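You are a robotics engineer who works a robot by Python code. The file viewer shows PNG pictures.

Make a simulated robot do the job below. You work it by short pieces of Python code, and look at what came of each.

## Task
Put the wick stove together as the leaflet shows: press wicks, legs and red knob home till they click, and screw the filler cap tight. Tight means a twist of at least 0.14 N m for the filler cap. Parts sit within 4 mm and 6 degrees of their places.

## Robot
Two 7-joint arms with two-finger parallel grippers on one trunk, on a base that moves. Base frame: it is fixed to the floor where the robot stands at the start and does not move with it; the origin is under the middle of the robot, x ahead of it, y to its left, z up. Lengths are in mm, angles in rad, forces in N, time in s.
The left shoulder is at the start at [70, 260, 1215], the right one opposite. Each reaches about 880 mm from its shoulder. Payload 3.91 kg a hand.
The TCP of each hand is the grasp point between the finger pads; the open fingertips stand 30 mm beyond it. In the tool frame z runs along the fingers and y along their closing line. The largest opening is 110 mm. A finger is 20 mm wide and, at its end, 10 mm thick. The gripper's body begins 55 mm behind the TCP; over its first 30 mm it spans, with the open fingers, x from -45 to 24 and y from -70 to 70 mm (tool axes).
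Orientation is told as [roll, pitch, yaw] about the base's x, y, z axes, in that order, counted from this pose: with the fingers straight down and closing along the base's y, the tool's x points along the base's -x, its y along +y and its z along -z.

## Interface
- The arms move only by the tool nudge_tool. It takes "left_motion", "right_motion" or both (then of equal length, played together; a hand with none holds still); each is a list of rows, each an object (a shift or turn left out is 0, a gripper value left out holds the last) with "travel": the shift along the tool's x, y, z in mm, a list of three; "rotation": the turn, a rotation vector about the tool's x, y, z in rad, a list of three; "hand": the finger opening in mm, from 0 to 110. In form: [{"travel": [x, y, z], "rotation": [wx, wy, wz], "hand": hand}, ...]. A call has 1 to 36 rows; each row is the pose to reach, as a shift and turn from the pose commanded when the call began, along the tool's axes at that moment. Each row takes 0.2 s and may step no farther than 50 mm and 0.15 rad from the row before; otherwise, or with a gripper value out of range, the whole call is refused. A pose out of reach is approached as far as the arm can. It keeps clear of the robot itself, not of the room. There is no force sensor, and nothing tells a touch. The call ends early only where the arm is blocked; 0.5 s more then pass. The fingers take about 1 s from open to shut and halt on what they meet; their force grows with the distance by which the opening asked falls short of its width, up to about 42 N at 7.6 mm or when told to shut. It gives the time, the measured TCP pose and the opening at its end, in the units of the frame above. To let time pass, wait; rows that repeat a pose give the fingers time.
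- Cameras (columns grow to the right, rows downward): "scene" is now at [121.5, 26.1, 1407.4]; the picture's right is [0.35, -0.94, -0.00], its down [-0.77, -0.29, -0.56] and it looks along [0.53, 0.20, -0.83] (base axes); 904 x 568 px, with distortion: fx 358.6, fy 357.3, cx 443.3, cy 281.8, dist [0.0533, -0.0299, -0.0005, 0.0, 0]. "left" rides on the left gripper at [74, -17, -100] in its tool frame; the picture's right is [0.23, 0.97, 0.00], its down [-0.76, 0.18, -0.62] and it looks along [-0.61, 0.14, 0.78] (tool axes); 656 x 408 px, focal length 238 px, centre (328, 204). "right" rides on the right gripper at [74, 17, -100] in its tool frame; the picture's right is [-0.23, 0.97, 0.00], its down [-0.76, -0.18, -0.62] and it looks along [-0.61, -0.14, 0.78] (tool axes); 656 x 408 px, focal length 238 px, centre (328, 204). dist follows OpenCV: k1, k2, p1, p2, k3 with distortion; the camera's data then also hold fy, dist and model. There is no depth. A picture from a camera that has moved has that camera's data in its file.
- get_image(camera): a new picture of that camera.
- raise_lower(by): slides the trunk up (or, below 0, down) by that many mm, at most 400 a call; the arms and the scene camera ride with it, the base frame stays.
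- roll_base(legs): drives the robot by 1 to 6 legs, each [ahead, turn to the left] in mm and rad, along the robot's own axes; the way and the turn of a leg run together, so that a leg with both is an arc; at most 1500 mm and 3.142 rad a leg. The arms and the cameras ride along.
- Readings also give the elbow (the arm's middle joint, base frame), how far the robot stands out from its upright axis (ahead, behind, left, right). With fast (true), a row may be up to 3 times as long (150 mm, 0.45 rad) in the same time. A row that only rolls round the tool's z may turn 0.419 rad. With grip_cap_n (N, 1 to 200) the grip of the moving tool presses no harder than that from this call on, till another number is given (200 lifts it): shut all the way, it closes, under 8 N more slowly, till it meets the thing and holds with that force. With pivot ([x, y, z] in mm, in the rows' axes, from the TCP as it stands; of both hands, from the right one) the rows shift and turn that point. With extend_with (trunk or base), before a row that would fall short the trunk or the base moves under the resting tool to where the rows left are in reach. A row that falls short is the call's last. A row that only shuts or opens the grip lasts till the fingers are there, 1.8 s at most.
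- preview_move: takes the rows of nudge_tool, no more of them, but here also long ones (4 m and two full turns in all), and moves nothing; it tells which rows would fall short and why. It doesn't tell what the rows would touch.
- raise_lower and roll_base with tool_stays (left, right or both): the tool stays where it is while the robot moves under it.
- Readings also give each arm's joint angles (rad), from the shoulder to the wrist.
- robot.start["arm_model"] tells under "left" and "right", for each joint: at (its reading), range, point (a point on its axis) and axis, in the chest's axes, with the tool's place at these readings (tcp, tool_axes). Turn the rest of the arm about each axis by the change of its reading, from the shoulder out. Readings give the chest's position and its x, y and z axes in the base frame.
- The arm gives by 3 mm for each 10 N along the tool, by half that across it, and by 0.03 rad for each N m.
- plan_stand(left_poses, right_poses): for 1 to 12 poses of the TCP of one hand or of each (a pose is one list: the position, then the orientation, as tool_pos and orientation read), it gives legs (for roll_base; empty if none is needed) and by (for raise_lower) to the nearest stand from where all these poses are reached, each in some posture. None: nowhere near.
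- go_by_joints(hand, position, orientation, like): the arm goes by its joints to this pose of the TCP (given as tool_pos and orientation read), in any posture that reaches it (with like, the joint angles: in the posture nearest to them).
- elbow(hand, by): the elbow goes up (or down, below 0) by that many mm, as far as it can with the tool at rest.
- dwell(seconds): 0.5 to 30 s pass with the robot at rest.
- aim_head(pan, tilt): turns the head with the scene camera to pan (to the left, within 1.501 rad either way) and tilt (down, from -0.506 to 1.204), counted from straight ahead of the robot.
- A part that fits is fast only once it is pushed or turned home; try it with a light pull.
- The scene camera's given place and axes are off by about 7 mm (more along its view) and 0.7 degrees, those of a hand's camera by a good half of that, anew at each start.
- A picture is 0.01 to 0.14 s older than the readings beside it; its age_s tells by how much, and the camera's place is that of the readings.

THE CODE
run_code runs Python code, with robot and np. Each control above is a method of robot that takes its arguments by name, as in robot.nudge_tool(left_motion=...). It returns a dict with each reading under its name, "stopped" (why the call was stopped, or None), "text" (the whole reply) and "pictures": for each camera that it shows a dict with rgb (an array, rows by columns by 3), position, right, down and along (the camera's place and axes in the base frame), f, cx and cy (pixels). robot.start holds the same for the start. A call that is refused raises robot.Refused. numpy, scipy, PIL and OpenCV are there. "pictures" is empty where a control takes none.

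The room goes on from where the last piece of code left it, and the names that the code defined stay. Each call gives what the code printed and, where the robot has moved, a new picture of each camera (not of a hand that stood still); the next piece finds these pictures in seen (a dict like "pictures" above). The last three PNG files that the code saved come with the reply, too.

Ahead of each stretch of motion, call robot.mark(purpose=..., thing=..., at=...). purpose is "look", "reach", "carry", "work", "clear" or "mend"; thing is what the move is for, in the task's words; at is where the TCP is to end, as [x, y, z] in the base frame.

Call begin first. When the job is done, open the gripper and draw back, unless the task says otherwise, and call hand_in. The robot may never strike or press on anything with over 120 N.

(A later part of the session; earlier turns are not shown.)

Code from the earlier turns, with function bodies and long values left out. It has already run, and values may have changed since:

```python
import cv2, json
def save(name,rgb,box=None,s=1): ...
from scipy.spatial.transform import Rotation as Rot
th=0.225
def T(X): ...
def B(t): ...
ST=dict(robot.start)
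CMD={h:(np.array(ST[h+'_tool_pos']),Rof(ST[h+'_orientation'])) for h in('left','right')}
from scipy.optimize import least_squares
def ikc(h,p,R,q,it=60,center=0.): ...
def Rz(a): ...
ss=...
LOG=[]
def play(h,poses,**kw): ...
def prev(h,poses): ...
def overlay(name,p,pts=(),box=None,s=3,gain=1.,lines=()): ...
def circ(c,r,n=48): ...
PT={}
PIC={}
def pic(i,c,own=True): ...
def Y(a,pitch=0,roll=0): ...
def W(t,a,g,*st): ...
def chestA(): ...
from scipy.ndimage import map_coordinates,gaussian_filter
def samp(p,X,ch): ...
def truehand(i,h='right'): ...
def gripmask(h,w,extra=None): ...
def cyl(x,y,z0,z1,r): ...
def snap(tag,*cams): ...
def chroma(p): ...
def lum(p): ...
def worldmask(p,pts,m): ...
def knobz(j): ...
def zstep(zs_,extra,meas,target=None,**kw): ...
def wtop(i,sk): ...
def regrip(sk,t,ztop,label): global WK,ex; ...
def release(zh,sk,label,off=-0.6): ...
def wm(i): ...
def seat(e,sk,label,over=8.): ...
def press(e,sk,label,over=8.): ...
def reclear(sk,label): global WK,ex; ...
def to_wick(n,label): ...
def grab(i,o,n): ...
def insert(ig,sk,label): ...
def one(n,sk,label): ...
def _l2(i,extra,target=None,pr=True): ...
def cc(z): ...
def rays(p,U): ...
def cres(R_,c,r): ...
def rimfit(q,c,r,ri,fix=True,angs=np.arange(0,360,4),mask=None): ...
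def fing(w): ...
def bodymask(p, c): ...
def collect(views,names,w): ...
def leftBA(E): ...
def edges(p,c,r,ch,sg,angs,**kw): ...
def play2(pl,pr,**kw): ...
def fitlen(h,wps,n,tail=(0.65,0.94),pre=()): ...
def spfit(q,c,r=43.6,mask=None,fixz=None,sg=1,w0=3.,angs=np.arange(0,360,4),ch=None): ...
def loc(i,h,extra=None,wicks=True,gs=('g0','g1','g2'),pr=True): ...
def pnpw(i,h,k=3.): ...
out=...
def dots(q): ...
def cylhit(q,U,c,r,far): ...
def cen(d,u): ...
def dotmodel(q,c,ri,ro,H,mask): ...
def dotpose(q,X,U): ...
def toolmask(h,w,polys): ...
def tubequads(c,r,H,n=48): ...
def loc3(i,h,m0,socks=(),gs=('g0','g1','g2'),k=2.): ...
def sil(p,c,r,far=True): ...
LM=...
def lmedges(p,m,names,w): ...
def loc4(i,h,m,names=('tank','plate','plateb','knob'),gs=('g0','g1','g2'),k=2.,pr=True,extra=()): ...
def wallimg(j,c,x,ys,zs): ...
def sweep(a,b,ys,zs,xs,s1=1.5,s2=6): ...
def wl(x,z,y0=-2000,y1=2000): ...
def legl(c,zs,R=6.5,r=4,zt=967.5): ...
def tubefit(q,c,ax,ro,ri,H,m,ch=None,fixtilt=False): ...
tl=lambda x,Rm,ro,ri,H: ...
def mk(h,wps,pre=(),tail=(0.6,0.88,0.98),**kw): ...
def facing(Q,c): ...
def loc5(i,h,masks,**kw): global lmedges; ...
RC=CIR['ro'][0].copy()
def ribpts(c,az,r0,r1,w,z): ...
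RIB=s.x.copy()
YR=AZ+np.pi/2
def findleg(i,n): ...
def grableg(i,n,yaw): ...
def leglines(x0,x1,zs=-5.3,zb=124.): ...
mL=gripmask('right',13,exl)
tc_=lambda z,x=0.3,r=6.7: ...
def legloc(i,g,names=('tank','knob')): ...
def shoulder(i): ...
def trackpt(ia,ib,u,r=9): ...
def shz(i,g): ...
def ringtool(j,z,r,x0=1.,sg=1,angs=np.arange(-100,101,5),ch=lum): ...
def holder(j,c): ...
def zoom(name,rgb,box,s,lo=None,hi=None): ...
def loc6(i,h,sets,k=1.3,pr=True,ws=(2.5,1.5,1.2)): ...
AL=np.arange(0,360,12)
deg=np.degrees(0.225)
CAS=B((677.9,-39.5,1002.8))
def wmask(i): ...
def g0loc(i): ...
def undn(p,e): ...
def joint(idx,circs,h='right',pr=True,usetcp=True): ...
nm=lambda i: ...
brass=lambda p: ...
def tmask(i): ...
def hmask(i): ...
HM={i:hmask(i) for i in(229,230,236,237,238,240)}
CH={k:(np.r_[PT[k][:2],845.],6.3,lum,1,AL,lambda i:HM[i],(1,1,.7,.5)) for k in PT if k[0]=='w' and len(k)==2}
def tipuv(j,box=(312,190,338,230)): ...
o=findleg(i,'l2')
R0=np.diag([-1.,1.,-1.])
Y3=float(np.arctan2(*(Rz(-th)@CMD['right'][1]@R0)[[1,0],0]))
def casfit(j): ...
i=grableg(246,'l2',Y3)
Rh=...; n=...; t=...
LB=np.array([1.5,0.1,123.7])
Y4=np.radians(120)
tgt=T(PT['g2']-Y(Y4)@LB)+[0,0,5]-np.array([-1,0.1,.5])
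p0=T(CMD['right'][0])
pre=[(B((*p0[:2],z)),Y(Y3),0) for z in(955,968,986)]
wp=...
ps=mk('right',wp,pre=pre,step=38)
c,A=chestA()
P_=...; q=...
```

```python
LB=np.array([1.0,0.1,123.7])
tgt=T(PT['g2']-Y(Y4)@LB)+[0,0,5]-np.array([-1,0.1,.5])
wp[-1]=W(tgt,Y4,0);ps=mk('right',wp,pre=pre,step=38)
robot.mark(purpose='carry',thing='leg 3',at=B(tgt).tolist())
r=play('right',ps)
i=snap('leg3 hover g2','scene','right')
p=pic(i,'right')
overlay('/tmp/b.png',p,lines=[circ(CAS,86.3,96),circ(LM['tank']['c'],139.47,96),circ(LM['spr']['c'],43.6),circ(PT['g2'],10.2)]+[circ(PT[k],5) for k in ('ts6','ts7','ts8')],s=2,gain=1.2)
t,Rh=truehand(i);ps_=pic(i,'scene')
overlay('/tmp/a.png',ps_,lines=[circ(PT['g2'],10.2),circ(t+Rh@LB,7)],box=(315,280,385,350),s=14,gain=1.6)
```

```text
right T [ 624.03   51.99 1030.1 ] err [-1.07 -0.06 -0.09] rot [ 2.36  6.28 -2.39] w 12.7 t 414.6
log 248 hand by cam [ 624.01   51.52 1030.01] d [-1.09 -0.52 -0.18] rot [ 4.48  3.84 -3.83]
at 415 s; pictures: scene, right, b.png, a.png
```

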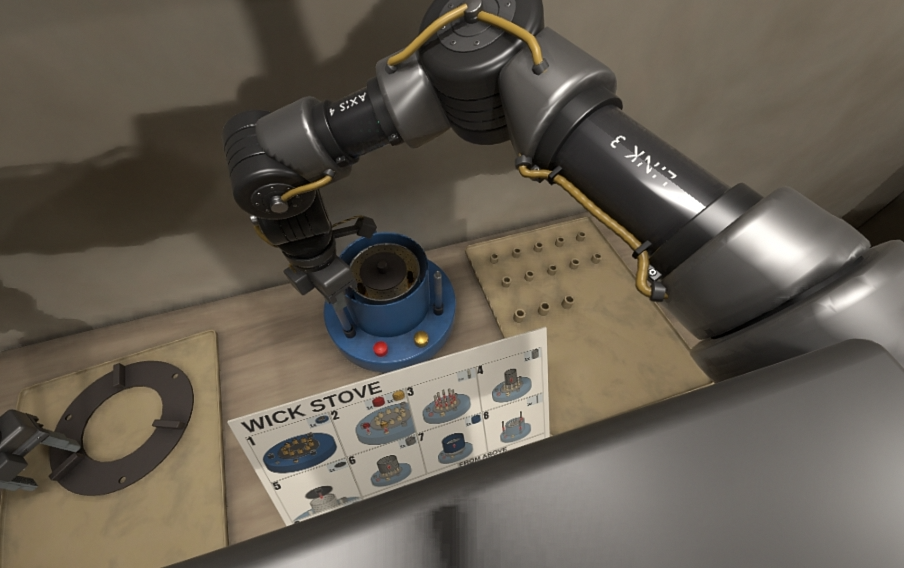

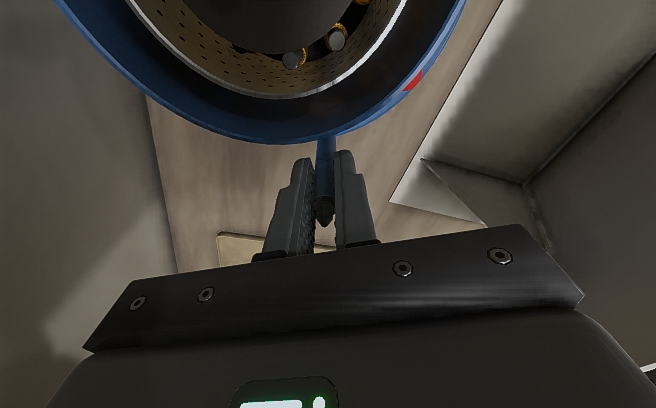

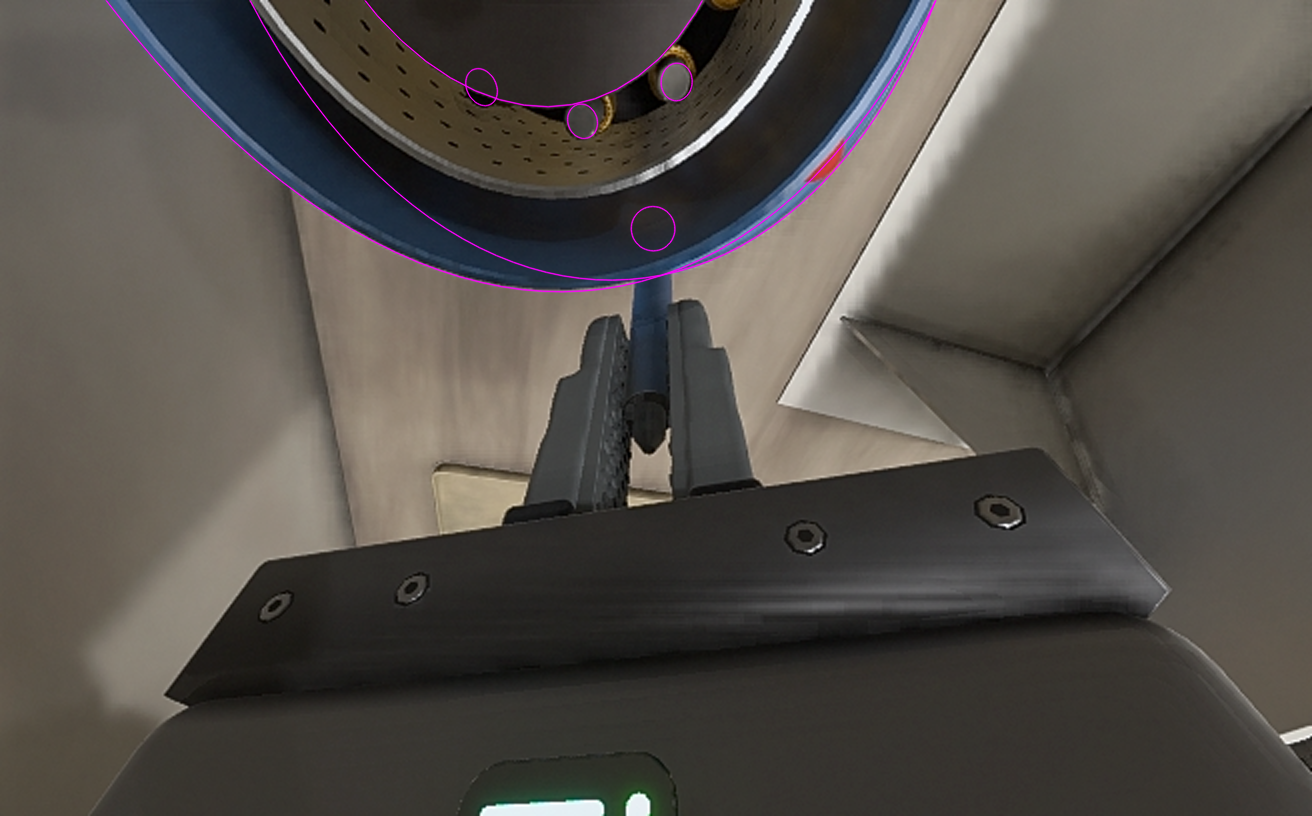

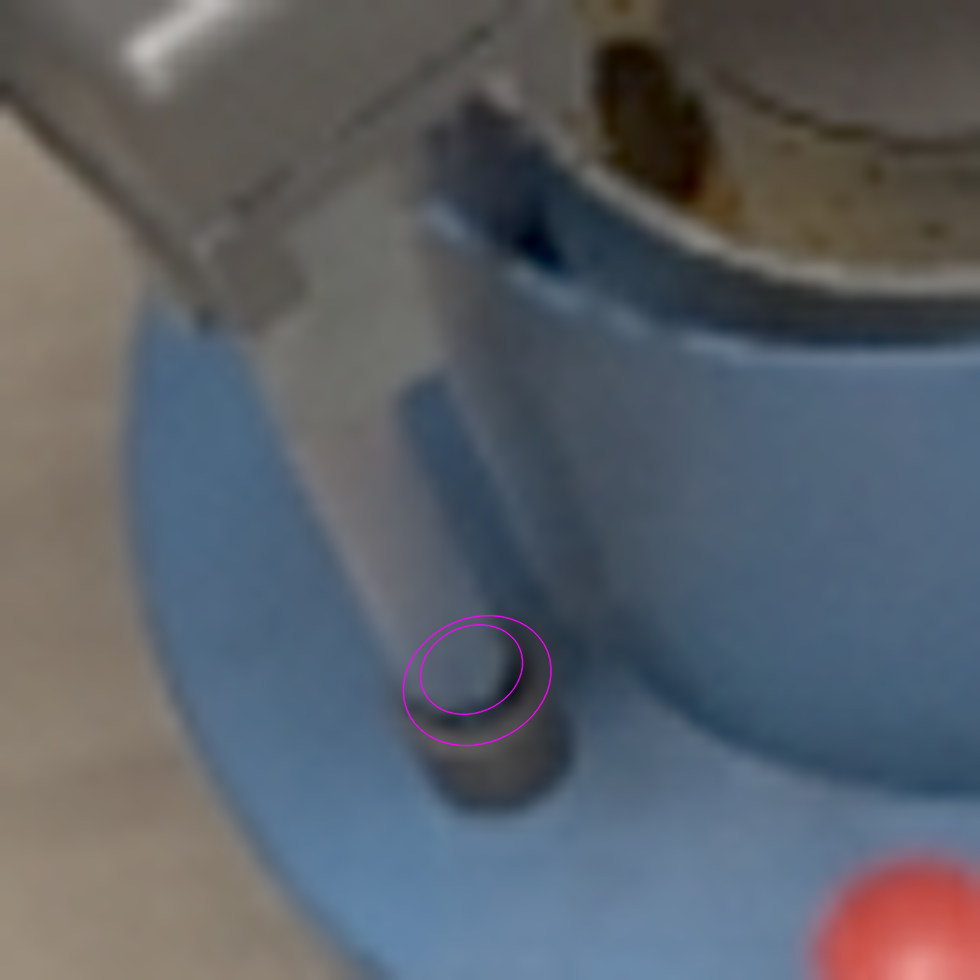

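```python
i=248
def gloc(i,wk=('ts6','ts7')):
    mw=wmask(i);S_w=[(k,PT[k],5.1,lum,-1,AL,mw,.3) for k in wk]
    Sp=('spr',B((676.9,-40.2,993.8)),43.7,lum,0,None,mL,.4)
    Sc=('caso',B((677.7,-39.5,1002.8)),86.1,chroma,-1,np.arange(45,120,3)+deg,mL,.4)
    Sl=('slv',B((678.2,-41.8,990.3)),67.6,lum,-1,None,mL,.4)
    St=('tank',LM['tank']['c'],LM['tank']['r'],chroma,-1,np.arange(125,150,2)+deg,mL,.3)
    for sets in(S_w,[Sp,Sc,Sl],[Sp,Sc,Sl]+S_w):
        t,Rh=loc6(i,'right',sets,ws=(2.5,1.5,1.2));print('end-g2',T(t+Rh@LB-PT['g2']),'z',t[2].round(2))
    return t,Rh
t,Rh=gloc(i)
# scene: calibrate on tank rim, knob, then socket and leg edges
ms=np.zeros(LOG[i]['pics']['scene']['rgb'].shape[:2],bool)
PIC[(i,'scene')]=np.zeros(6);p=pic(i,'scene')
def sceneleg(i,t,Rh,zs_=np.arange(50,116,4.)):
    p=pic(i,'scene');v=PT['g2'][:2]-p['position'][:2];v/=np.linalg.norm(v);n=np.array([-v[1],v[0],0])
    ss=np.arange(-20,20.01,.25);out=[]
    for nme,base in(('leg',[t+Rh@np.array([LB[0],LB[1],z]) for z in zs_]),('leg low',[t+Rh@np.array([LB[0],LB[1],z]) for z in(104,108,112,116)]),('sock',[np.r_[PT['g2'][:2],z] for z in(884,887,890,893)])):
        Xs=np.array(base)[:,None]+ss[None,:,None]*n
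        out.append((nme,[samp(p,Xs,ch)[0].mean(0) for ch in(chroma(p),lum(p))]))
    return ss,out,n
import matplotlib
ss,out,n=sceneleg(i,t,Rh);print(T(n))
for nme,(c1,c2) in out:
    for lab,c_ in(('chroma',c1),('lum',c2)):
        g=np.gradient(gaussian_filter(c_,2));pk=[k for k in range(1,len(g)-1) if abs(g[k])>=abs(g[k-1]) and abs(g[k])>abs(g[k+1]) and abs(g[k])>.3*np.abs(g).max()]
        print(nme,lab,[(float(ss[k]),round(float(g[k]/np.abs(g).max()),2)) for k in pk])
```

```text
loc [('ts6', 28, 0.07, 0.14), ('ts7', 24, 0.04, 0.36)] true-cmd [-1.72 -0.68  0.64] rot [ 4.5  4.3 -4. ]
end-g2 [-1.26 -0.22  5.13] z 1030.83
  loc [('spr', 37, 0.19, 0.22), ('caso', 25, -0.25, 0.32), ('slv', 45, -0.08, 0.15)] true-cmd [-1.68 -0.78  1.04] rot [ 4.8  5.  -3.9]
end-g2 [-1.31 -0.29  5.53] z 1031.23
  loc [('spr', 37, 0.18, 0.22), ('caso', 25, -0.22, 0.31), ('slv', 45, -0.08, 0.15), ('ts6', 28, 0.1, 0.14), ('ts7', 24, 0.07, 0.33)] true-cmd [-1.63 -0.8   1.18] rot [ 5.1  5.2 -4.4]
end-g2 [-1.28 -0.28  5.68] z 1031.37
Traceback (most recent call last):
  File "code205", line 22, in <module>
    import matplotlib
ModuleNotFoundError: No module named 'matplotlib'
at 415 s; pictures: none, as the robot has not moved
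```

```python
ss,out,n=sceneleg(i,t,Rh);print(T(n))
for nme,(c1,c2) in out:
    for lab,c_ in(('chroma',c1),('lum',c2)):
        g=np.gradient(gaussian_filter(c_,2));pk=[k for k in range(1,len(g)-1) if abs(g[k])>=abs(g[k-1]) and abs(g[k])>abs(g[k+1]) and abs(g[k])>.3*np.abs(g).max()]
        print(nme,lab,[(float(ss[k]),round(float(g[k]/np.abs(g).max()),2)) for k in pk])
    print(np.round(c2[::6],2))
ps_=pic(i,'scene')
v=PT['g2'][:2]-ps_['position'][:2];v/=np.linalg.norm(v)
sd=[np.array([t+Rh@np.array([1,0,z])+n*s_*7 for z in np.linspace(30,123.7,10)]) for s_ in(-1,1)]
a=ps_['rgb'][295:345,325:370].astype(float);a=np.clip((a-a.min())/(a.max()-a.min()),0,1)*255
q=dict(ps_);q['rgb']=ps_['rgb'].copy();q['rgb'][295:345,325:370]=a.astype('uint8')
overlay('/tmp/a.png',q,lines=[circ(PT['g2'],10.5),circ(np.r_[PT['g2'][:2],880.3],10.5),circ(t+Rh@LB,7)]+sd,box=(325,295,370,345),s=20,gain=1.)
overlay('/tmp/b.png',q,box=(325,295,370,345),s=20,gain=1.)
```

```text
[-0.23  0.97  0.  ]
leg chroma [(-12.0, 0.52), (-5.25, -0.71), (9.75, 1.0)]
leg lum [(-15.25, 0.49), (-12.0, -0.74), (-5.0, 1.0), (6.0, 0.33), (9.25, -0.81)]
[3.63 3.66 3.71 3.79 3.86 3.83 3.72 3.69 3.71 3.76 3.89 4.03 4.1  4.14 4.17 4.2  4.23 4.27 4.32 4.31 4.17 4.12 4.13 4.15 4.15 4.16 4.17]
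leg low chroma [(-12.5, 0.68), (-8.75, -0.35), (-5.5, -0.73), (10.0, 1.0)]
leg low lum [(-12.75, -0.51), (-5.25, 1.0), (9.25, -0.42)]
[3.58 3.58 3.61 3.65 3.65 3.55 3.47 3.5  3.54 3.59 3.79 3.97 4.03 4.06 4.08 4.12 4.15 4.21 4.27 4.25 4.15 4.11 4.14 4.15 4.17 4.18 4.2 ]
sock chroma [(-7.75, -0.78), (10.25, 1.0)]
sock lum [(-8.75, -0.38), (-2.25, 0.55), (2.0, 0.39), (6.25, 0.36), (12.0, 1.0)]
[3.54 3.6  3.62 3.63 3.58 3.54 3.51 3.48 3.39 3.37 3.34 3.31 3.4  3.47 3.55 3.64 3.67 3.69 3.78 3.81 3.78 3.93 4.17 4.26 4.28 4.31 4.34]
at 415 s; pictures: a.png, b.png
```

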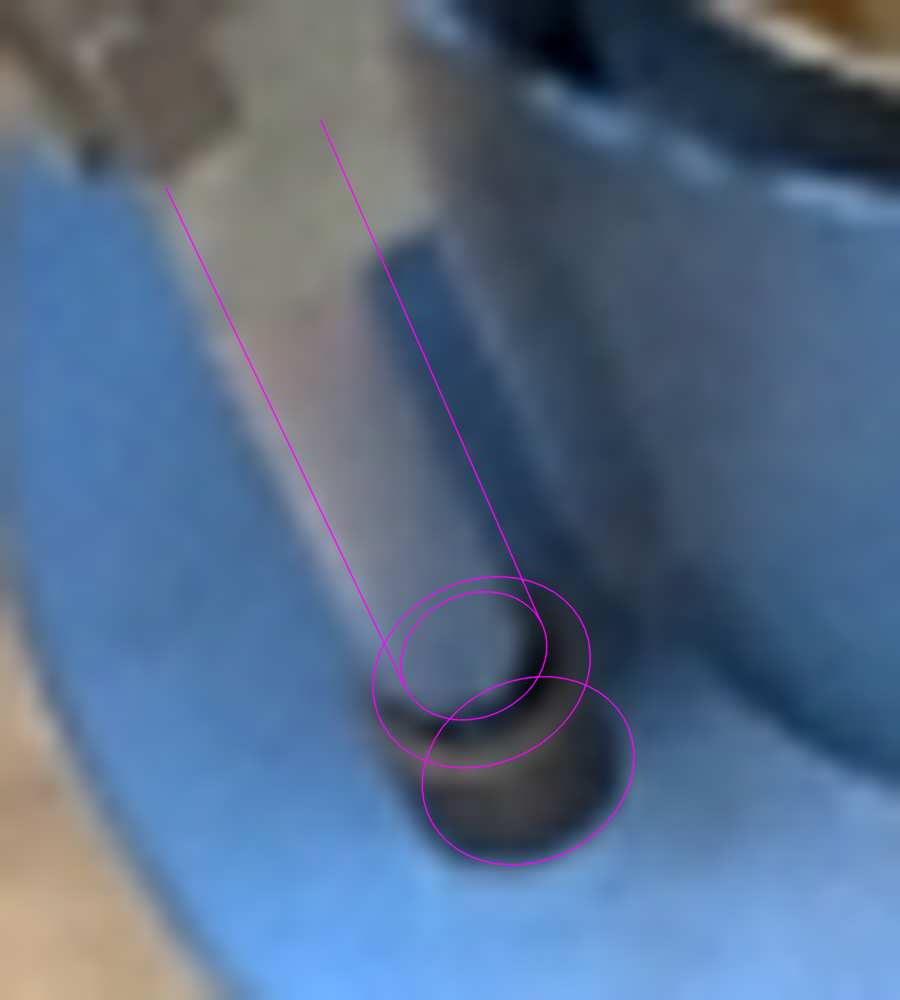

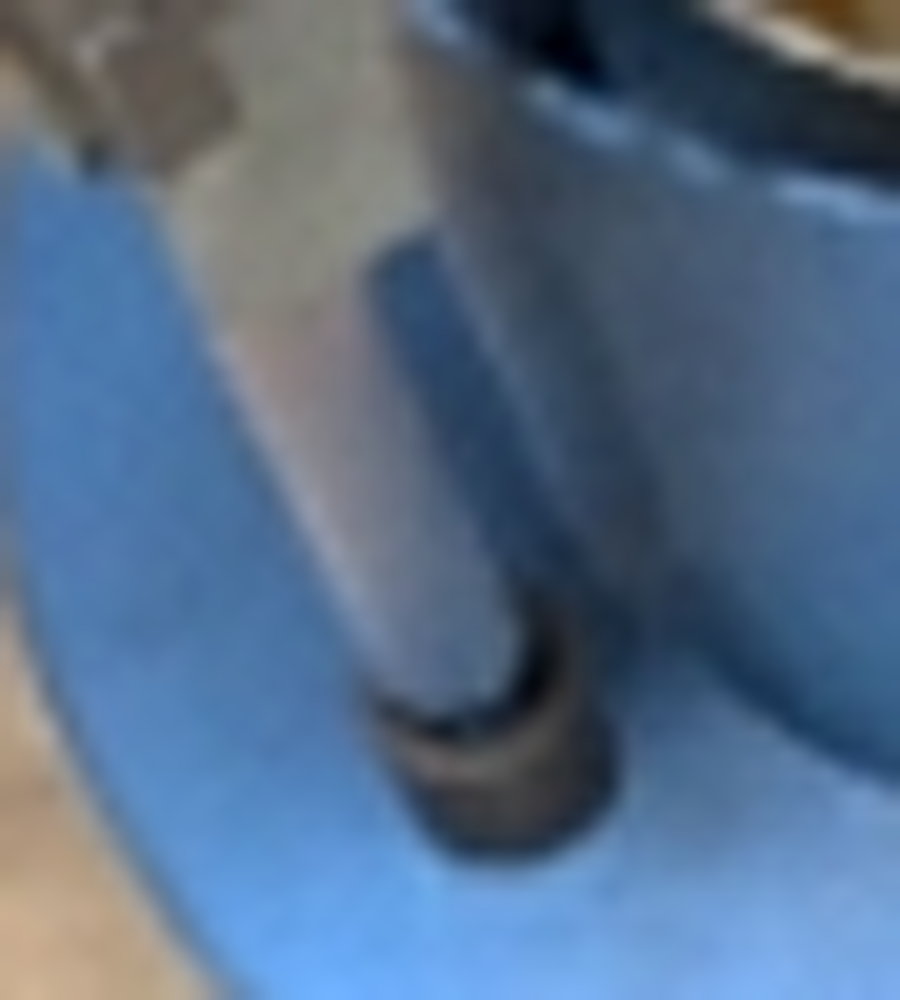

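```python
LB=np.array([0.5,0.1,123.7])
p0=T(CMD['right'][0]);x0,y0=p0[0]+1.3,p0[1]-.25
r=play('right',[(B((x0,y0,z)),Y(Y4),0) for z in(1029,1026,1022.5,1019.7,1019)])
i=snap('leg3 in','scene','right')
t,Rh=gloc(i)
for j in(247,248,i): print(j,ringtool(j,-7.,6.6))
save('/tmp/a.png',LOG[i]['pics']['scene']['rgb'],(315,280,385,350),12)
```

```text
right T [ 627.17   52.7  1019.5 ] err [0.77 0.91 0.5 ] rot [-2.61  5.76 -1.39] w 12.7 t 415.9
log 249 hand by cam [ 626.17   52.54 1019.77] d [-0.23  0.74  0.77] rot [ 0.4   6.39 -4.48]
  loc [('ts6', 29, 0.08, 0.1), ('ts7', 25, -0.07, 0.28)] true-cmd [-0.69 -0.12  1.5 ] rot [-0.1  6.7 -4.4]
end-g2 [ 0.52 -0.05 -5.19] z 1020.5
  loc [('spr', 37, 0.22, 0.23), ('caso', 25, -0.19, 0.3), ('slv', 45, -0.03, 0.11)] true-cmd [-0.75 -0.18  0.86] rot [-0.   7.8 -4.7]
end-g2 [ 0.34 -0.1  -5.83] z 1019.86
  loc [('spr', 37, 0.16, 0.18), ('caso', 25, -0.15, 0.3), ('slv', 45, -0.03, 0.14), ('ts6', 29, 0.05, 0.09), ('ts7', 25, -0.1, 0.36)] true-cmd [-0.62 -0.11  0.84] rot [ 0.4  7.6 -5.5]
end-g2 [ 0.49  0.03 -5.85] z 1019.84
247 (array([ 0.21, -0.56,  6.28]), 41)
248 (array([-0.12, -0.08,  6.8 ]), 41)
249 (array([-0.24, -0.06,  6.89]), 41)
at 416 s; pictures: scene, right, a.png
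```

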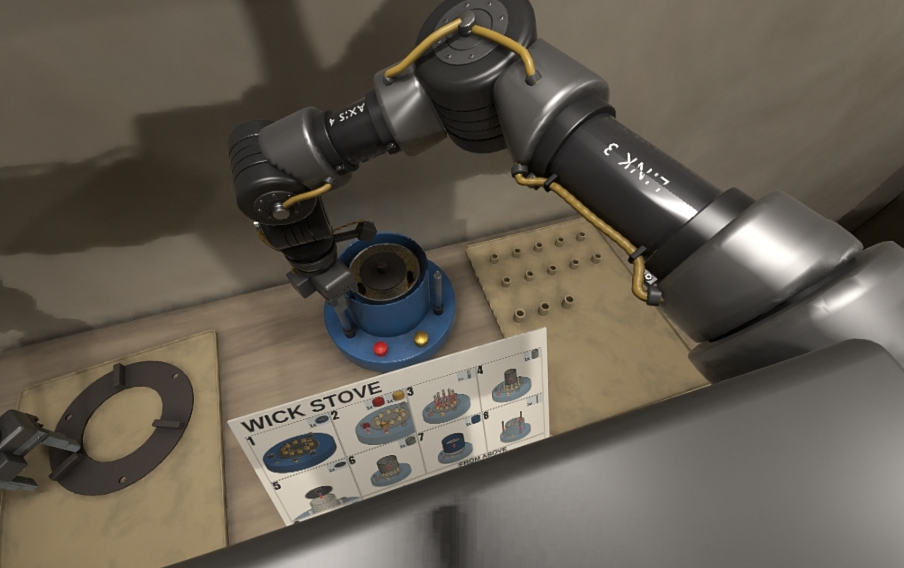

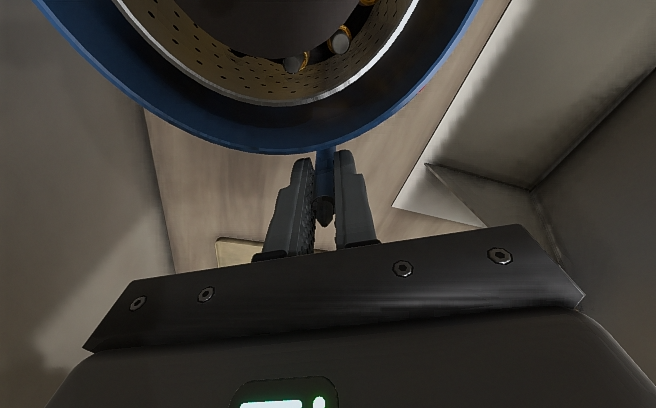

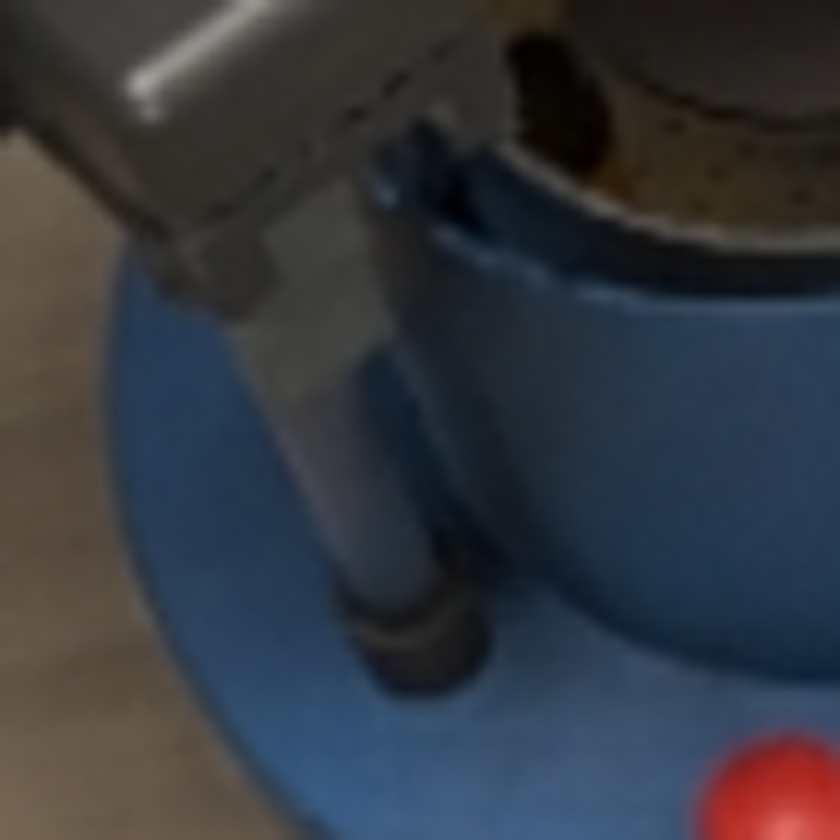

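```python
R4=Rot.from_rotvec(B((0,-.005,0))).as_matrix()@Y(Y4)
x1=x0-1.2
robot.mark(purpose='work',thing='leg 3',at=B((x1,y0,1003.4)).tolist())
zs=1002.9
ps=[(B((x1,y0,zs+d)),R4,0) for d in(8,2,-3,-7.5,-10,-10.3,-7,-3.5,-2.5)]
print(prev('right',ps))
r=play('right',ps)
i=snap('leg3 press','scene','right')
t,Rh=gloc(i)
for j in(249,i): print(j,ringtool(j,-7.,6.6))
CJ={'caso':(B((677.7,-39.5,1002.8)),86.1,chroma,-1,np.arange(45,115,3)+deg,nm,(1,1,1,1)),
'spr':(B((676.9,-40.2,993.8)),43.7,lum,0,None,nm,(.4,.4,.5,.2)),
'slv':(B((678.2,-41.8,990.3)),67.6,lum,-1,None,nm,(1,1,1,1)),
'ts6':(PT['ts6'],5.1,lum,-1,AL,wmask,(.15,.15,.3,.3)),'ts7':(PT['ts7'],5.1,lum,-1,AL,wmask,(.15,.15,.3,.3))}
x=joint([248,249,i],CJ)
```

```text
every row is in reach
right T [ 626.06   51.01 1003.6 ] err [ 0.86 -0.79  3.2 ] rot [-0.48  2.73 -4.39] w 12.7 t 417.9
log 250 hand by cam [ 624.27   52.89 1004.69] d [-0.92  1.09  4.29] rot [-0.16  0.34 -2.66]
  loc [('ts6', 30, 0.09, 0.1), ('ts7', 26, -0.03, 0.29)] true-cmd [-0.69 -0.63  4.83] rot [-1.1  0.4 -3.2]
end-g2 [  0.73  -0.69 -20.46] z 1005.23
  loc [('spr', 37, 0.2, 0.26), ('caso', 23, -0.18, 0.26), ('slv', 44, -0.08, 0.12)] true-cmd [-0.76 -0.59  3.43] rot [-0.6  1.7 -2.9]
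end-g2 [  0.5   -0.58 -21.86] z 1003.83
  loc [('spr', 37, 0.2, 0.21), ('caso', 23, -0.14, 0.26), ('slv', 44, -0.08, 0.13), ('ts6', 30, 0.04, 0.09), ('ts7', 25, -0.13, 0.28)] true-cmd [-0.57 -0.51  3.51] rot [-0.1  2.1 -4.4]
end-g2 [  0.64  -0.45 -21.78] z 1003.91
249 (array([-0.24, -0.06,  6.89]), 41)
250 (array([ 0.51, -0.45,  6.25]), 41)
248 [ 623.54   51.57 1030.72] sd [0.29 0.31 0.35] read [ 624.03   51.99 1030.1 ]
249 [ 625.78   51.95 1019.29] sd [0.26 0.29 0.32] read [ 627.17   52.7  1019.5 ]
250 [ 624.7    51.54 1003.57] sd [0.25 0.28 0.31] read [ 626.06   51.01 1003.6 ]
[(248, 'caso', 24, 0.04), (248, 'spr', 37, 0.13), (248, 'slv', 45, 0.04), (248, 'ts6', 30, 0.1), (248, 'ts7', 23, 0.19), (249, 'caso', 24, 0.06), (249, 'spr', 38, 0.12), (249, 'slv', 45, 0.05), (249, 'ts6', 30, 0.08), (249, 'ts7', 21, 0.26), (250, 'caso', 23, 0.05), (250, 'spr', 36, 0.12), (250, 'slv', 44, 0.05), (250, 'ts6', 30, 0.09), (250, 'ts7', 20, 0.14)]
{'caso': ([0.27, -0.86, 1.14], np.float64(-0.0)), 'spr': ([-0.27, 0.35, -0.03], np.float64(0.0)), 'slv': ([0.29, 0.19, 0.27], np.float64(-0.14)), 'ts6': ([0.35, 0.29, 0.03], np.float64(0.08)), 'ts7': ([-0.09, -0.12, -0.11], np.float64(0.12))}
at 418 s; pictures: scene, right
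```

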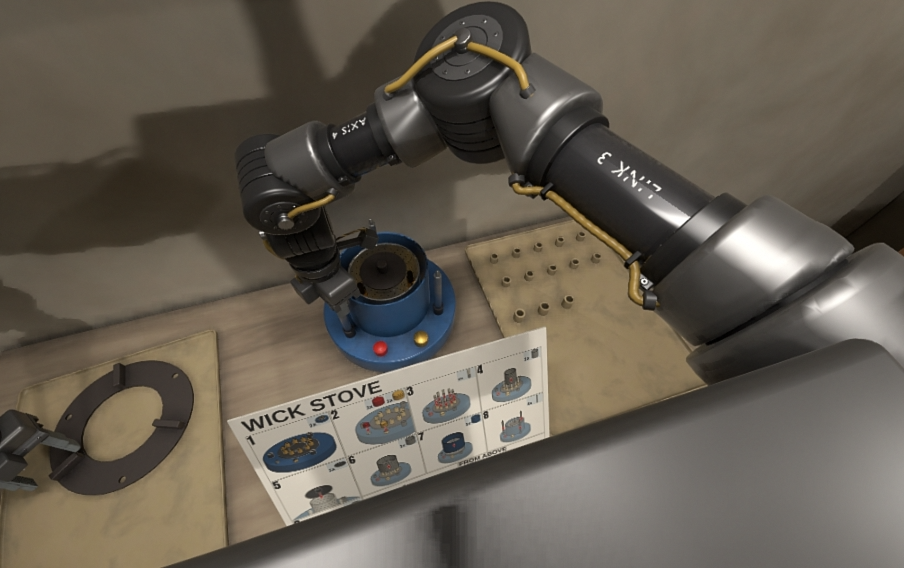

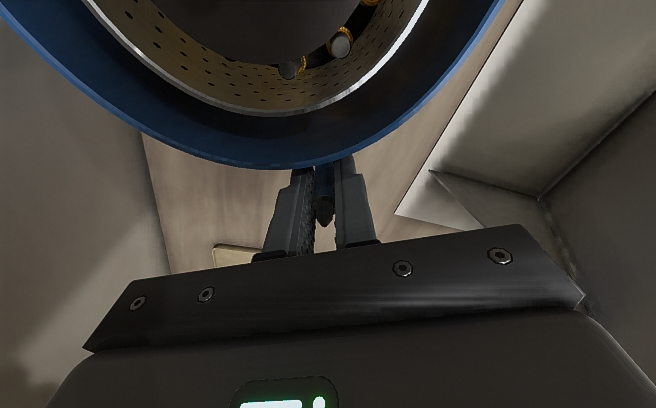

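```python
r=play('right',[(B((x1,y0,z)),R4,0) for z in(1002,1003.1,1003.5)])
i=snap('leg3 pull','right')
PIC[(i,'right')]=PIC[(250,'right')].copy();gloc(i)
x=joint([248,249,250,i],CJ,pr=False)
a=lum(pic(250,'right'));b=lum(pic(i,'right'))
for box in((200,100,424,180),(304,186,344,234)):
    print(box,cv2.phaseCorrelate(a[box[1]:box[3],box[0]:box[2]].astype(np.float64),b[box[1]:box[3],box[0]:box[2]].astype(np.float64),cv2.createHanningWindow((box[2]-box[0],box[3]-box[1]),cv2.CV_64F)))
```

```text
right T [ 625.96   51.03 1003.6 ] err [ 0.76 -0.77  0.1 ] rot [-1.95  1.37 -4.4 ] w 12.7 t 418.6
log 251 hand by cam [ 624.31   52.93 1004.74] d [-0.89  1.14  1.24] rot [-0.65  0.04 -2.38]
  loc [('ts6', 30, 0.09, 0.1), ('ts7', 21, 0.09, 0.18)] true-cmd [-0.74 -0.61  1.87] rot [-1.7  0.1 -2.6]
end-g2 [  0.72  -0.73 -20.32] z 1005.37
  loc [('spr', 37, 0.18, 0.24), ('caso', 23, -0.18, 0.27), ('slv', 44, -0.07, 0.12)] true-cmd [-0.78 -0.62  0.33] rot [-1.1  1.5 -2.6]
end-g2 [  0.5   -0.67 -21.86] z 1003.83
  loc [('spr', 37, 0.21, 0.22), ('caso', 23, -0.12, 0.28), ('slv', 44, -0.08, 0.14), ('ts6', 30, 0.03, 0.1), ('ts7', 19, -0.13, 0.25)] true-cmd [-0.56 -0.5   0.38] rot [-0.3  1.9 -4.2]
end-g2 [  0.67  -0.46 -21.81] z 1003.88
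248 [ 623.55   51.59 1030.75] sd [0.28 0.29 0.33] read [ 624.03   51.99 1030.1 ]
249 [ 625.8    51.97 1019.33] sd [0.26 0.27 0.29] read [ 627.17   52.7  1019.5 ]
250 [ 624.71   51.55 1003.62] sd [0.24 0.26 0.28] read [ 626.06   51.01 1003.6 ]
251 [ 624.69   51.53 1003.59] sd [0.24 0.26 0.28] read [ 625.96   51.03 1003.6 ]
(200, 100, 424, 180) ((0.4784947361725074, -0.002893138466490086), 0.9643724352911348)
(304, 186, 344, 234) ((-0.008452968762625801, 0.08600823463233098), 1.0093755714622796)
at 419 s; pictures: scene
```

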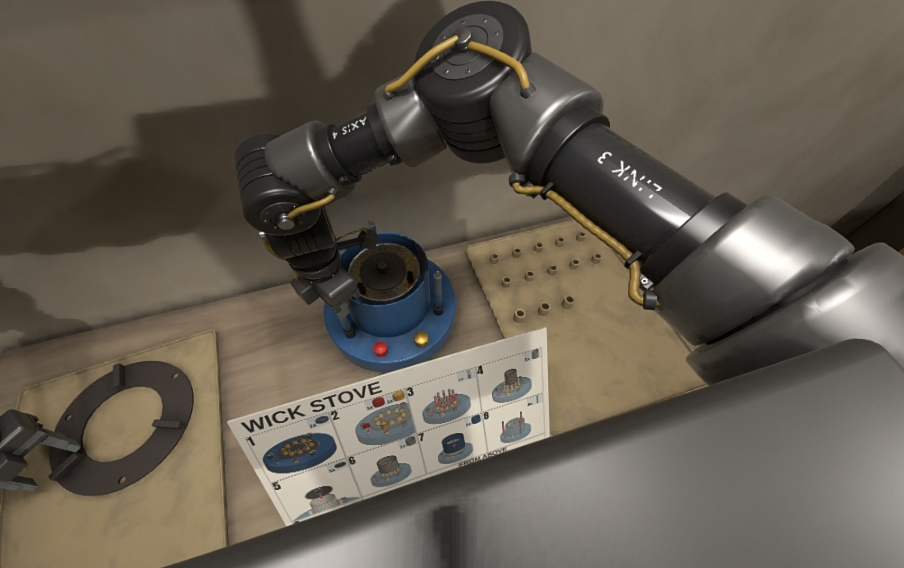

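```python
robot.mark(purpose='clear',thing='leg 3',at=B((700,-290,1150)).tolist())
r=play('right',[(B((x1,y0,1002.1)),R4,0),(B((x1,y0,1002.1)),R4,22)])
i=snap('leg3 released','scene','right')
PIC[(i,'right')]=np.zeros(6);gloc(i)
x=joint([248,249,251,i],CJ,pr=False)
ta,Ra=truehand(251)
Xs=ta+Ra@np.array([0.2,-.1,-7.]);ln=[circ(Xs,6.7)];tp_=ta+Ra@np.array([.2,-.1,-20.3])
overlay('/tmp/a.png',pic(251,'right'),pts=[tp_],lines=ln,box=(295,150,355,235),s=11,gain=1.8)
overlay('/tmp/b.png',pic(i,'right'),pts=[tp_],lines=ln,box=(295,150,355,235),s=11,gain=1.8)
wp=[W((x1,y0,1040),Y4,25),W((x1+.5,y0-2,1068),Y4,28),W((645,-60,1110),2.45,40),W((700,-290,1150),np.pi,40)]
ps=mk('right',wp)
print(len(ps),prev('right',ps));print([(T(p).round(0).tolist()) for p,_,_ in ps[:6]])
c,A=chestA();q=np.array(ST['right_joint angles'])
for p_,R_,g in ps:
    q,e,P_=ikc('right',A.T@(p_-c),A.T@R_,q,15,.05);q,e,P_=ikc('right',A.T@(p_-c),A.T@R_,q,15);P_=P_@A.T+c
print(q.round(2),[T(x).round(0) for x in P_[1:]])
```

```text
right T [ 624.67   52.56 1001.7 ] err [-0.53  0.76 -0.4 ] rot [-3.31  2.84 -4.4 ] w 21.7 t 419.5
log 252 hand by cam [ 624.19   52.93 1002.44] d [-1.01  1.13  0.34] rot [-1.42  2.34 -2.29]
  loc [('ts6', 30, 0.08, 0.2), ('ts7', 21, 0.0, 0.19)] true-cmd [-1.6   1.06  1.17] rot [-1.3  2.7 -1.9]
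end-g2 [ -0.47   0.98 -22.41] z 1003.27
  loc [('spr', 35, 0.22, 0.26), ('caso', 23, -0.15, 0.28), ('slv', 43, -0.11, 0.14)] true-cmd [-1.74  0.81  0.76] rot [-1.3  3.9 -2.4]
end-g2 [ -0.75   0.73 -22.83] z 1002.86
  loc [('spr', 34, 0.19, 0.21), ('caso', 23, -0.1, 0.27), ('slv', 43, -0.09, 0.18), ('ts6', 30, 0.05, 0.19), ('ts7', 21, -0.01, 0.33)] true-cmd [-1.51  1.01  0.62] rot [-0.1  3.9 -3.3]
end-g2 [ -0.52   1.08 -22.97] z 1002.72
248 [ 623.57   51.59 1030.58] sd [0.28 0.29 0.32] read [ 624.03   51.99 1030.1 ]
249 [ 625.84   51.95 1019.21] sd [0.26 0.27 0.29] read [ 627.17   52.7  1019.5 ]
251 [ 624.72   51.52 1003.47] sd [0.25 0.26 0.28] read [ 625.96   51.03 1003.6 ]
252 [ 623.75   53.   1002.35] sd [0.24 0.25 0.28] read [ 624.67   52.56 1001.7 ]
14 every row is in reach
[[625.0, 52.0, 1041.0], [626.0, 47.0, 1074.0], [631.0, 18.0, 1091.0], [639.0, -27.0, 1103.0], [647.0, -68.0, 1112.0], [654.0, -104.0, 1121.0]]
[ 2.01  0.54 -2.1   1.67 -1.24  0.35 -0.49] [array([ 214., -275., 1342.]), array([ 301., -333., 1383.]), array([ 526., -447., 1472.]), array([ 677., -278., 1413.]), array([ 700., -290., 1340.]), array([ 700., -290., 1285.])]
at 419 s; pictures: scene, right, a.png, b.png
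```

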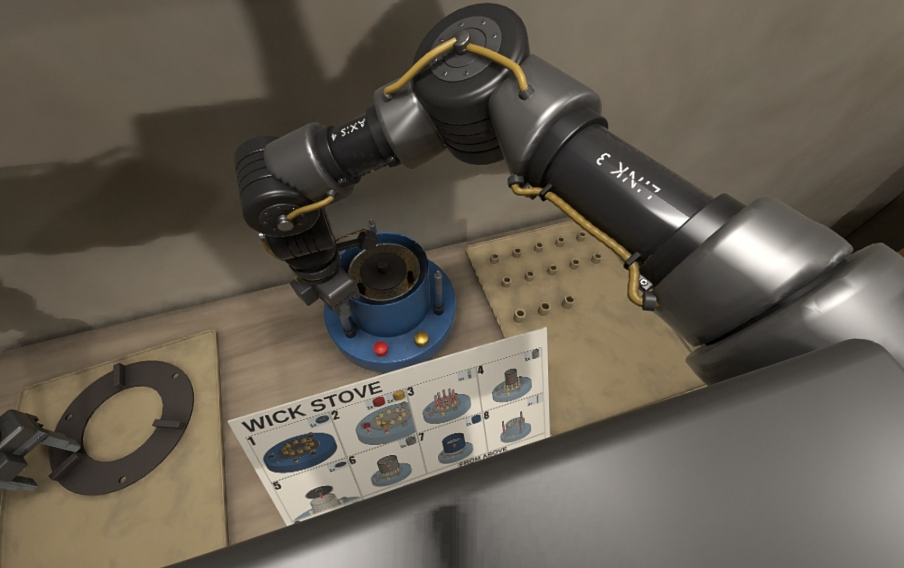

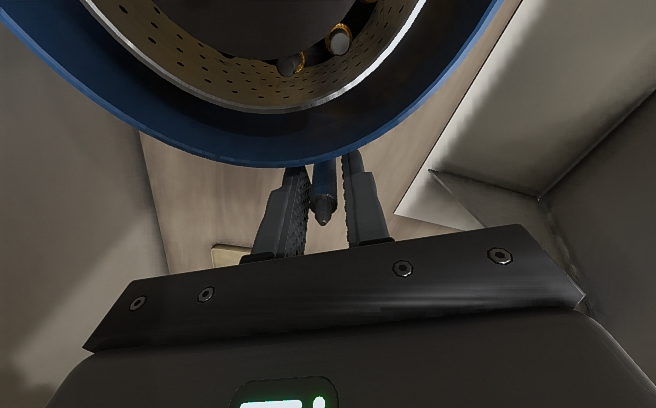

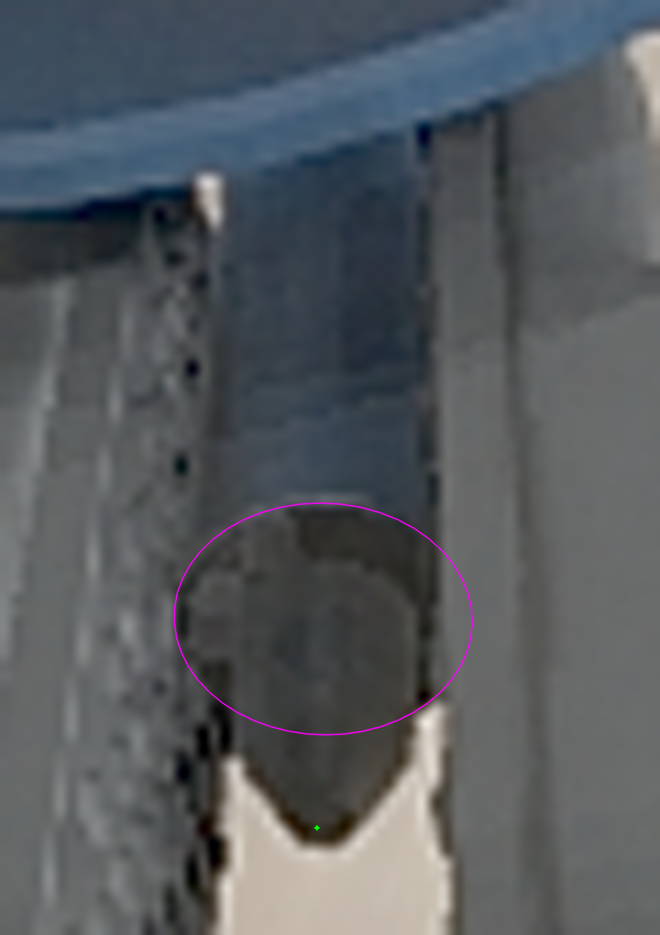

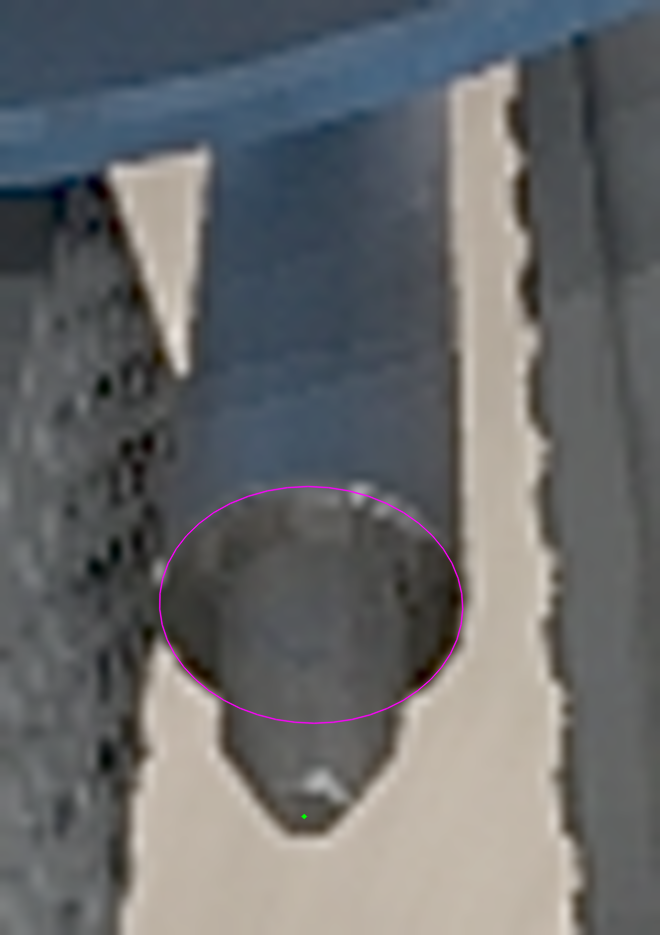

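```python
r=play('right',ps)
i=snap('legs done','scene','right','left')
pins=[circ(np.r_[PT[g][:2],1010.7],6.8) for g in('g0','g1','g2')];tips=[np.r_[PT[g][:2],1024] for g in('g0','g1','g2')]
overlay('/tmp/a.png',pic(i,'scene'),pts=tips,lines=pins,box=(310,200,470,380),s=6,gain=1.3)
overlay('/tmp/b.png',pic(i,'right'),pts=tips,lines=pins,s=2,gain=1.3)
print(RC,T(RC),RIB,YR)
```

```text
right T [ 700.07 -289.9  1149.7 ] err [ 0.07  0.1  -0.3 ] rot [ 3.46  2.83 -4.41] w 39.7 t 422.7
log 253 hand by cam [ 698.56 -289.35 1150.64] d [-1.44  0.65  0.64] rot [ 4.27  2.26 -4.62]
hand by cam [531.96 561.74 890.02] d [-1.31  2.13 -0.98] rot [ 0.57 -3.06  2.58]
[469.11 606.03 831.01] [592.5  486.1  831.01] [  4.34  71.28 117.53   9.48 847.52] 3.819781067911842
at 423 s; pictures: scene, right, a.png, b.png
```

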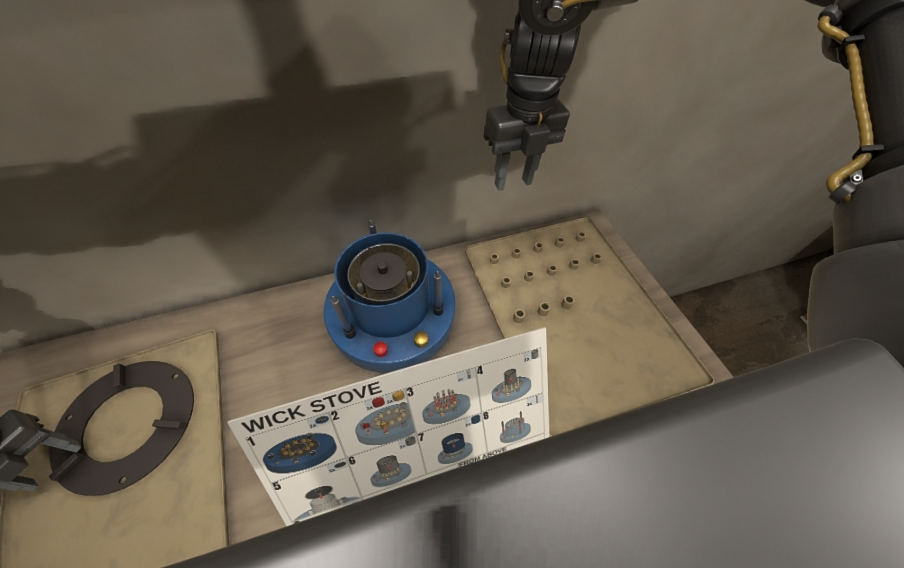

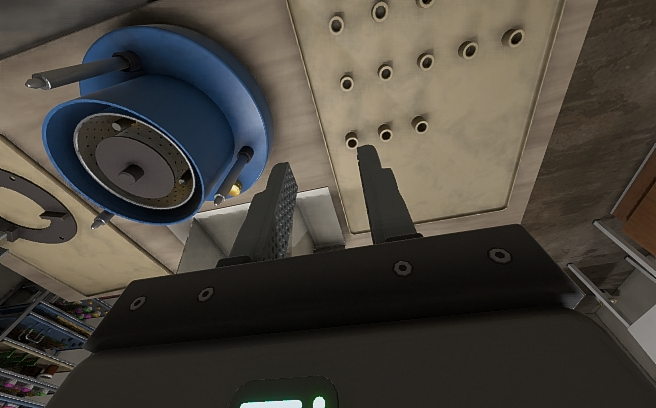

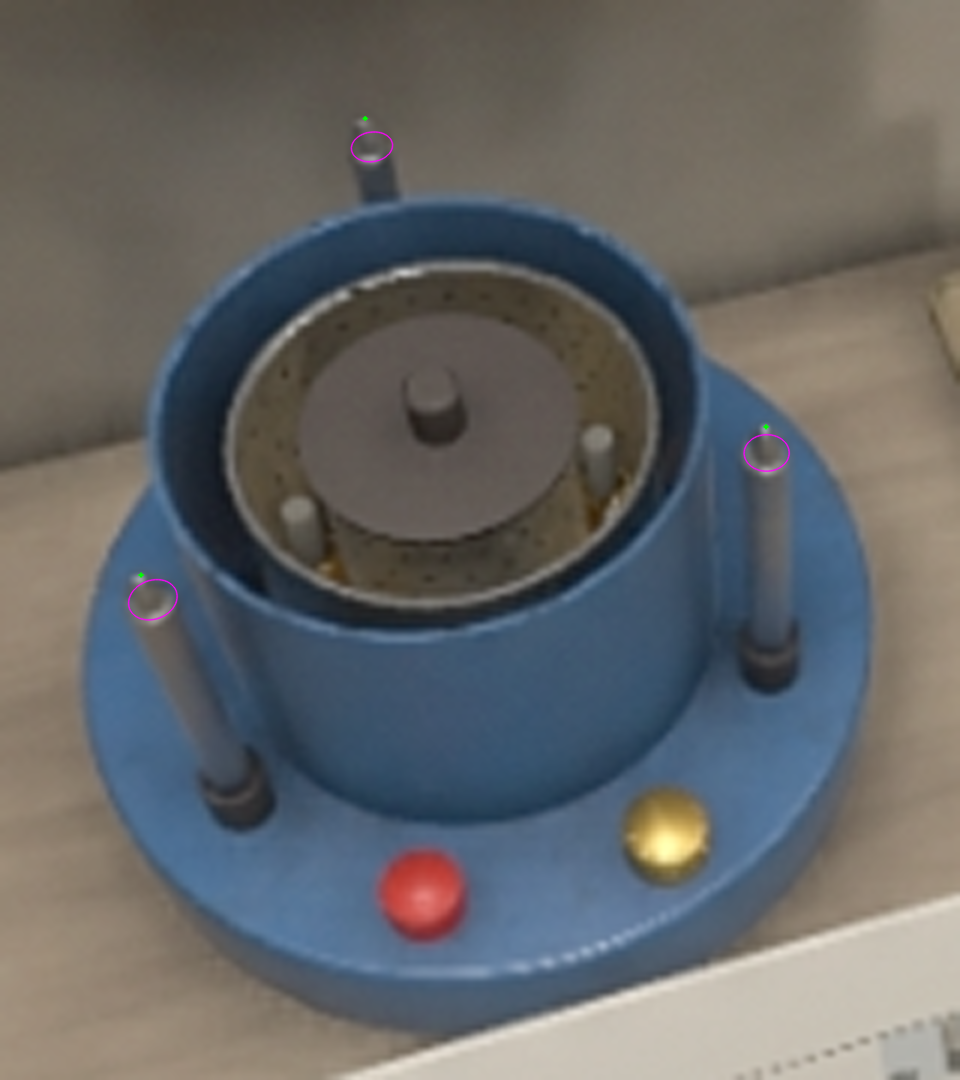

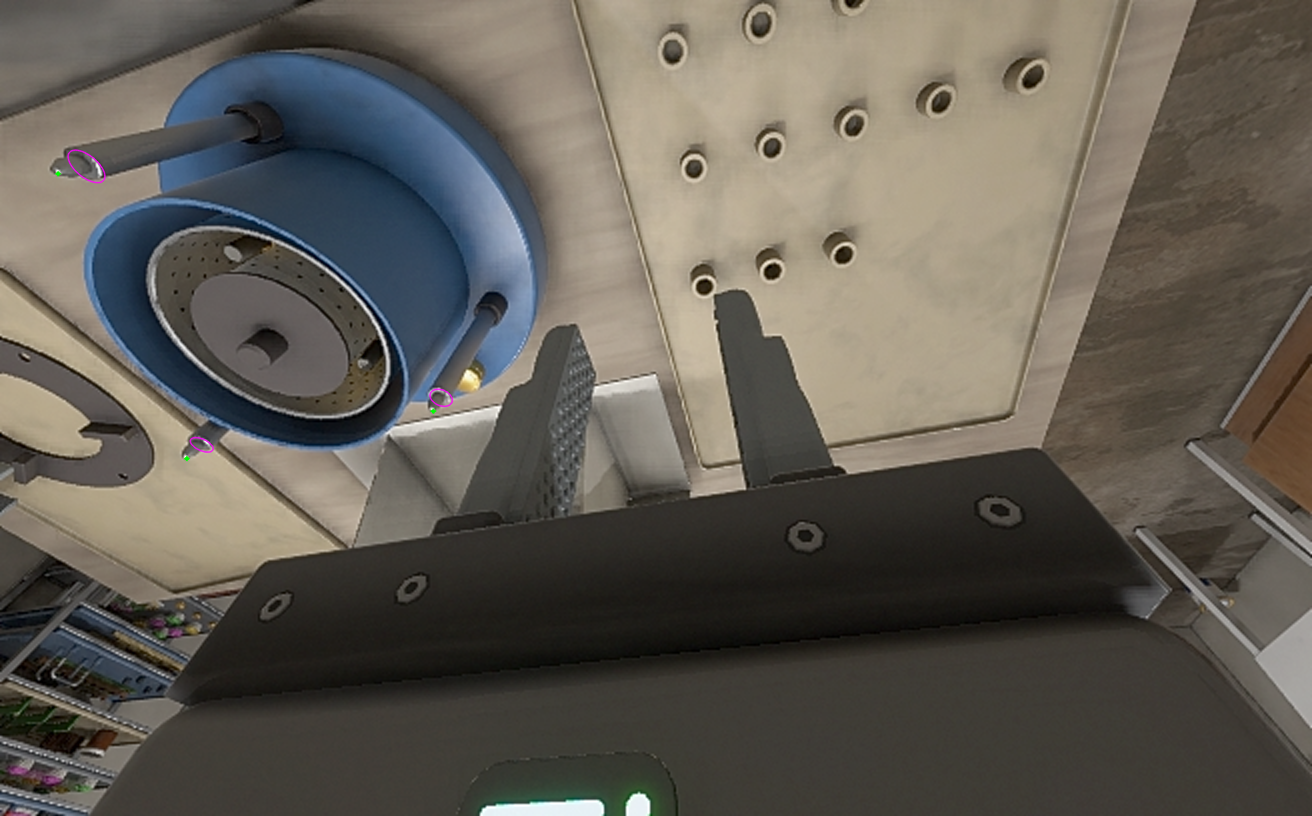

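```python
i=253;p=pic(i,'left');t,Rh=truehand(i,'left');print(T(t))
az0=np.radians(128.9)
def ringlines(c,az,Rm=None):
    L=[circ(c,119.9,120),circ(c,67.9,120)]
    for k in range(3):
        a=az+k*2*np.pi/3;P_=ribpts(c,a,71.3,117.5,9.7,c[2]+16.3);L.append(P_[[0,1,3,2,0]])
        h=a+np.pi/3+th;L.append(circ(c+105.7*np.array([np.cos(h),np.sin(h),0]),5.5))
    if Rm is not None: L=[(l-c)@Rm.T+c for l in L]
    return L
overlay('/tmp/a.png',p,lines=ringlines(RC,az0),s=2,gain=1.4)
overlay('/tmp/b.png',pic(i,'scene'),lines=ringlines(RC,az0),box=(0,340,220,510),s=6,gain=1.4)
print(ST['left_joint angles'])
```

```text
[531.96 561.74 890.02]
[1.426, 1.251, -2.108, 1.56, -0.894, -0.04, -0.583]
at 423 s; pictures: a.png, b.png
```

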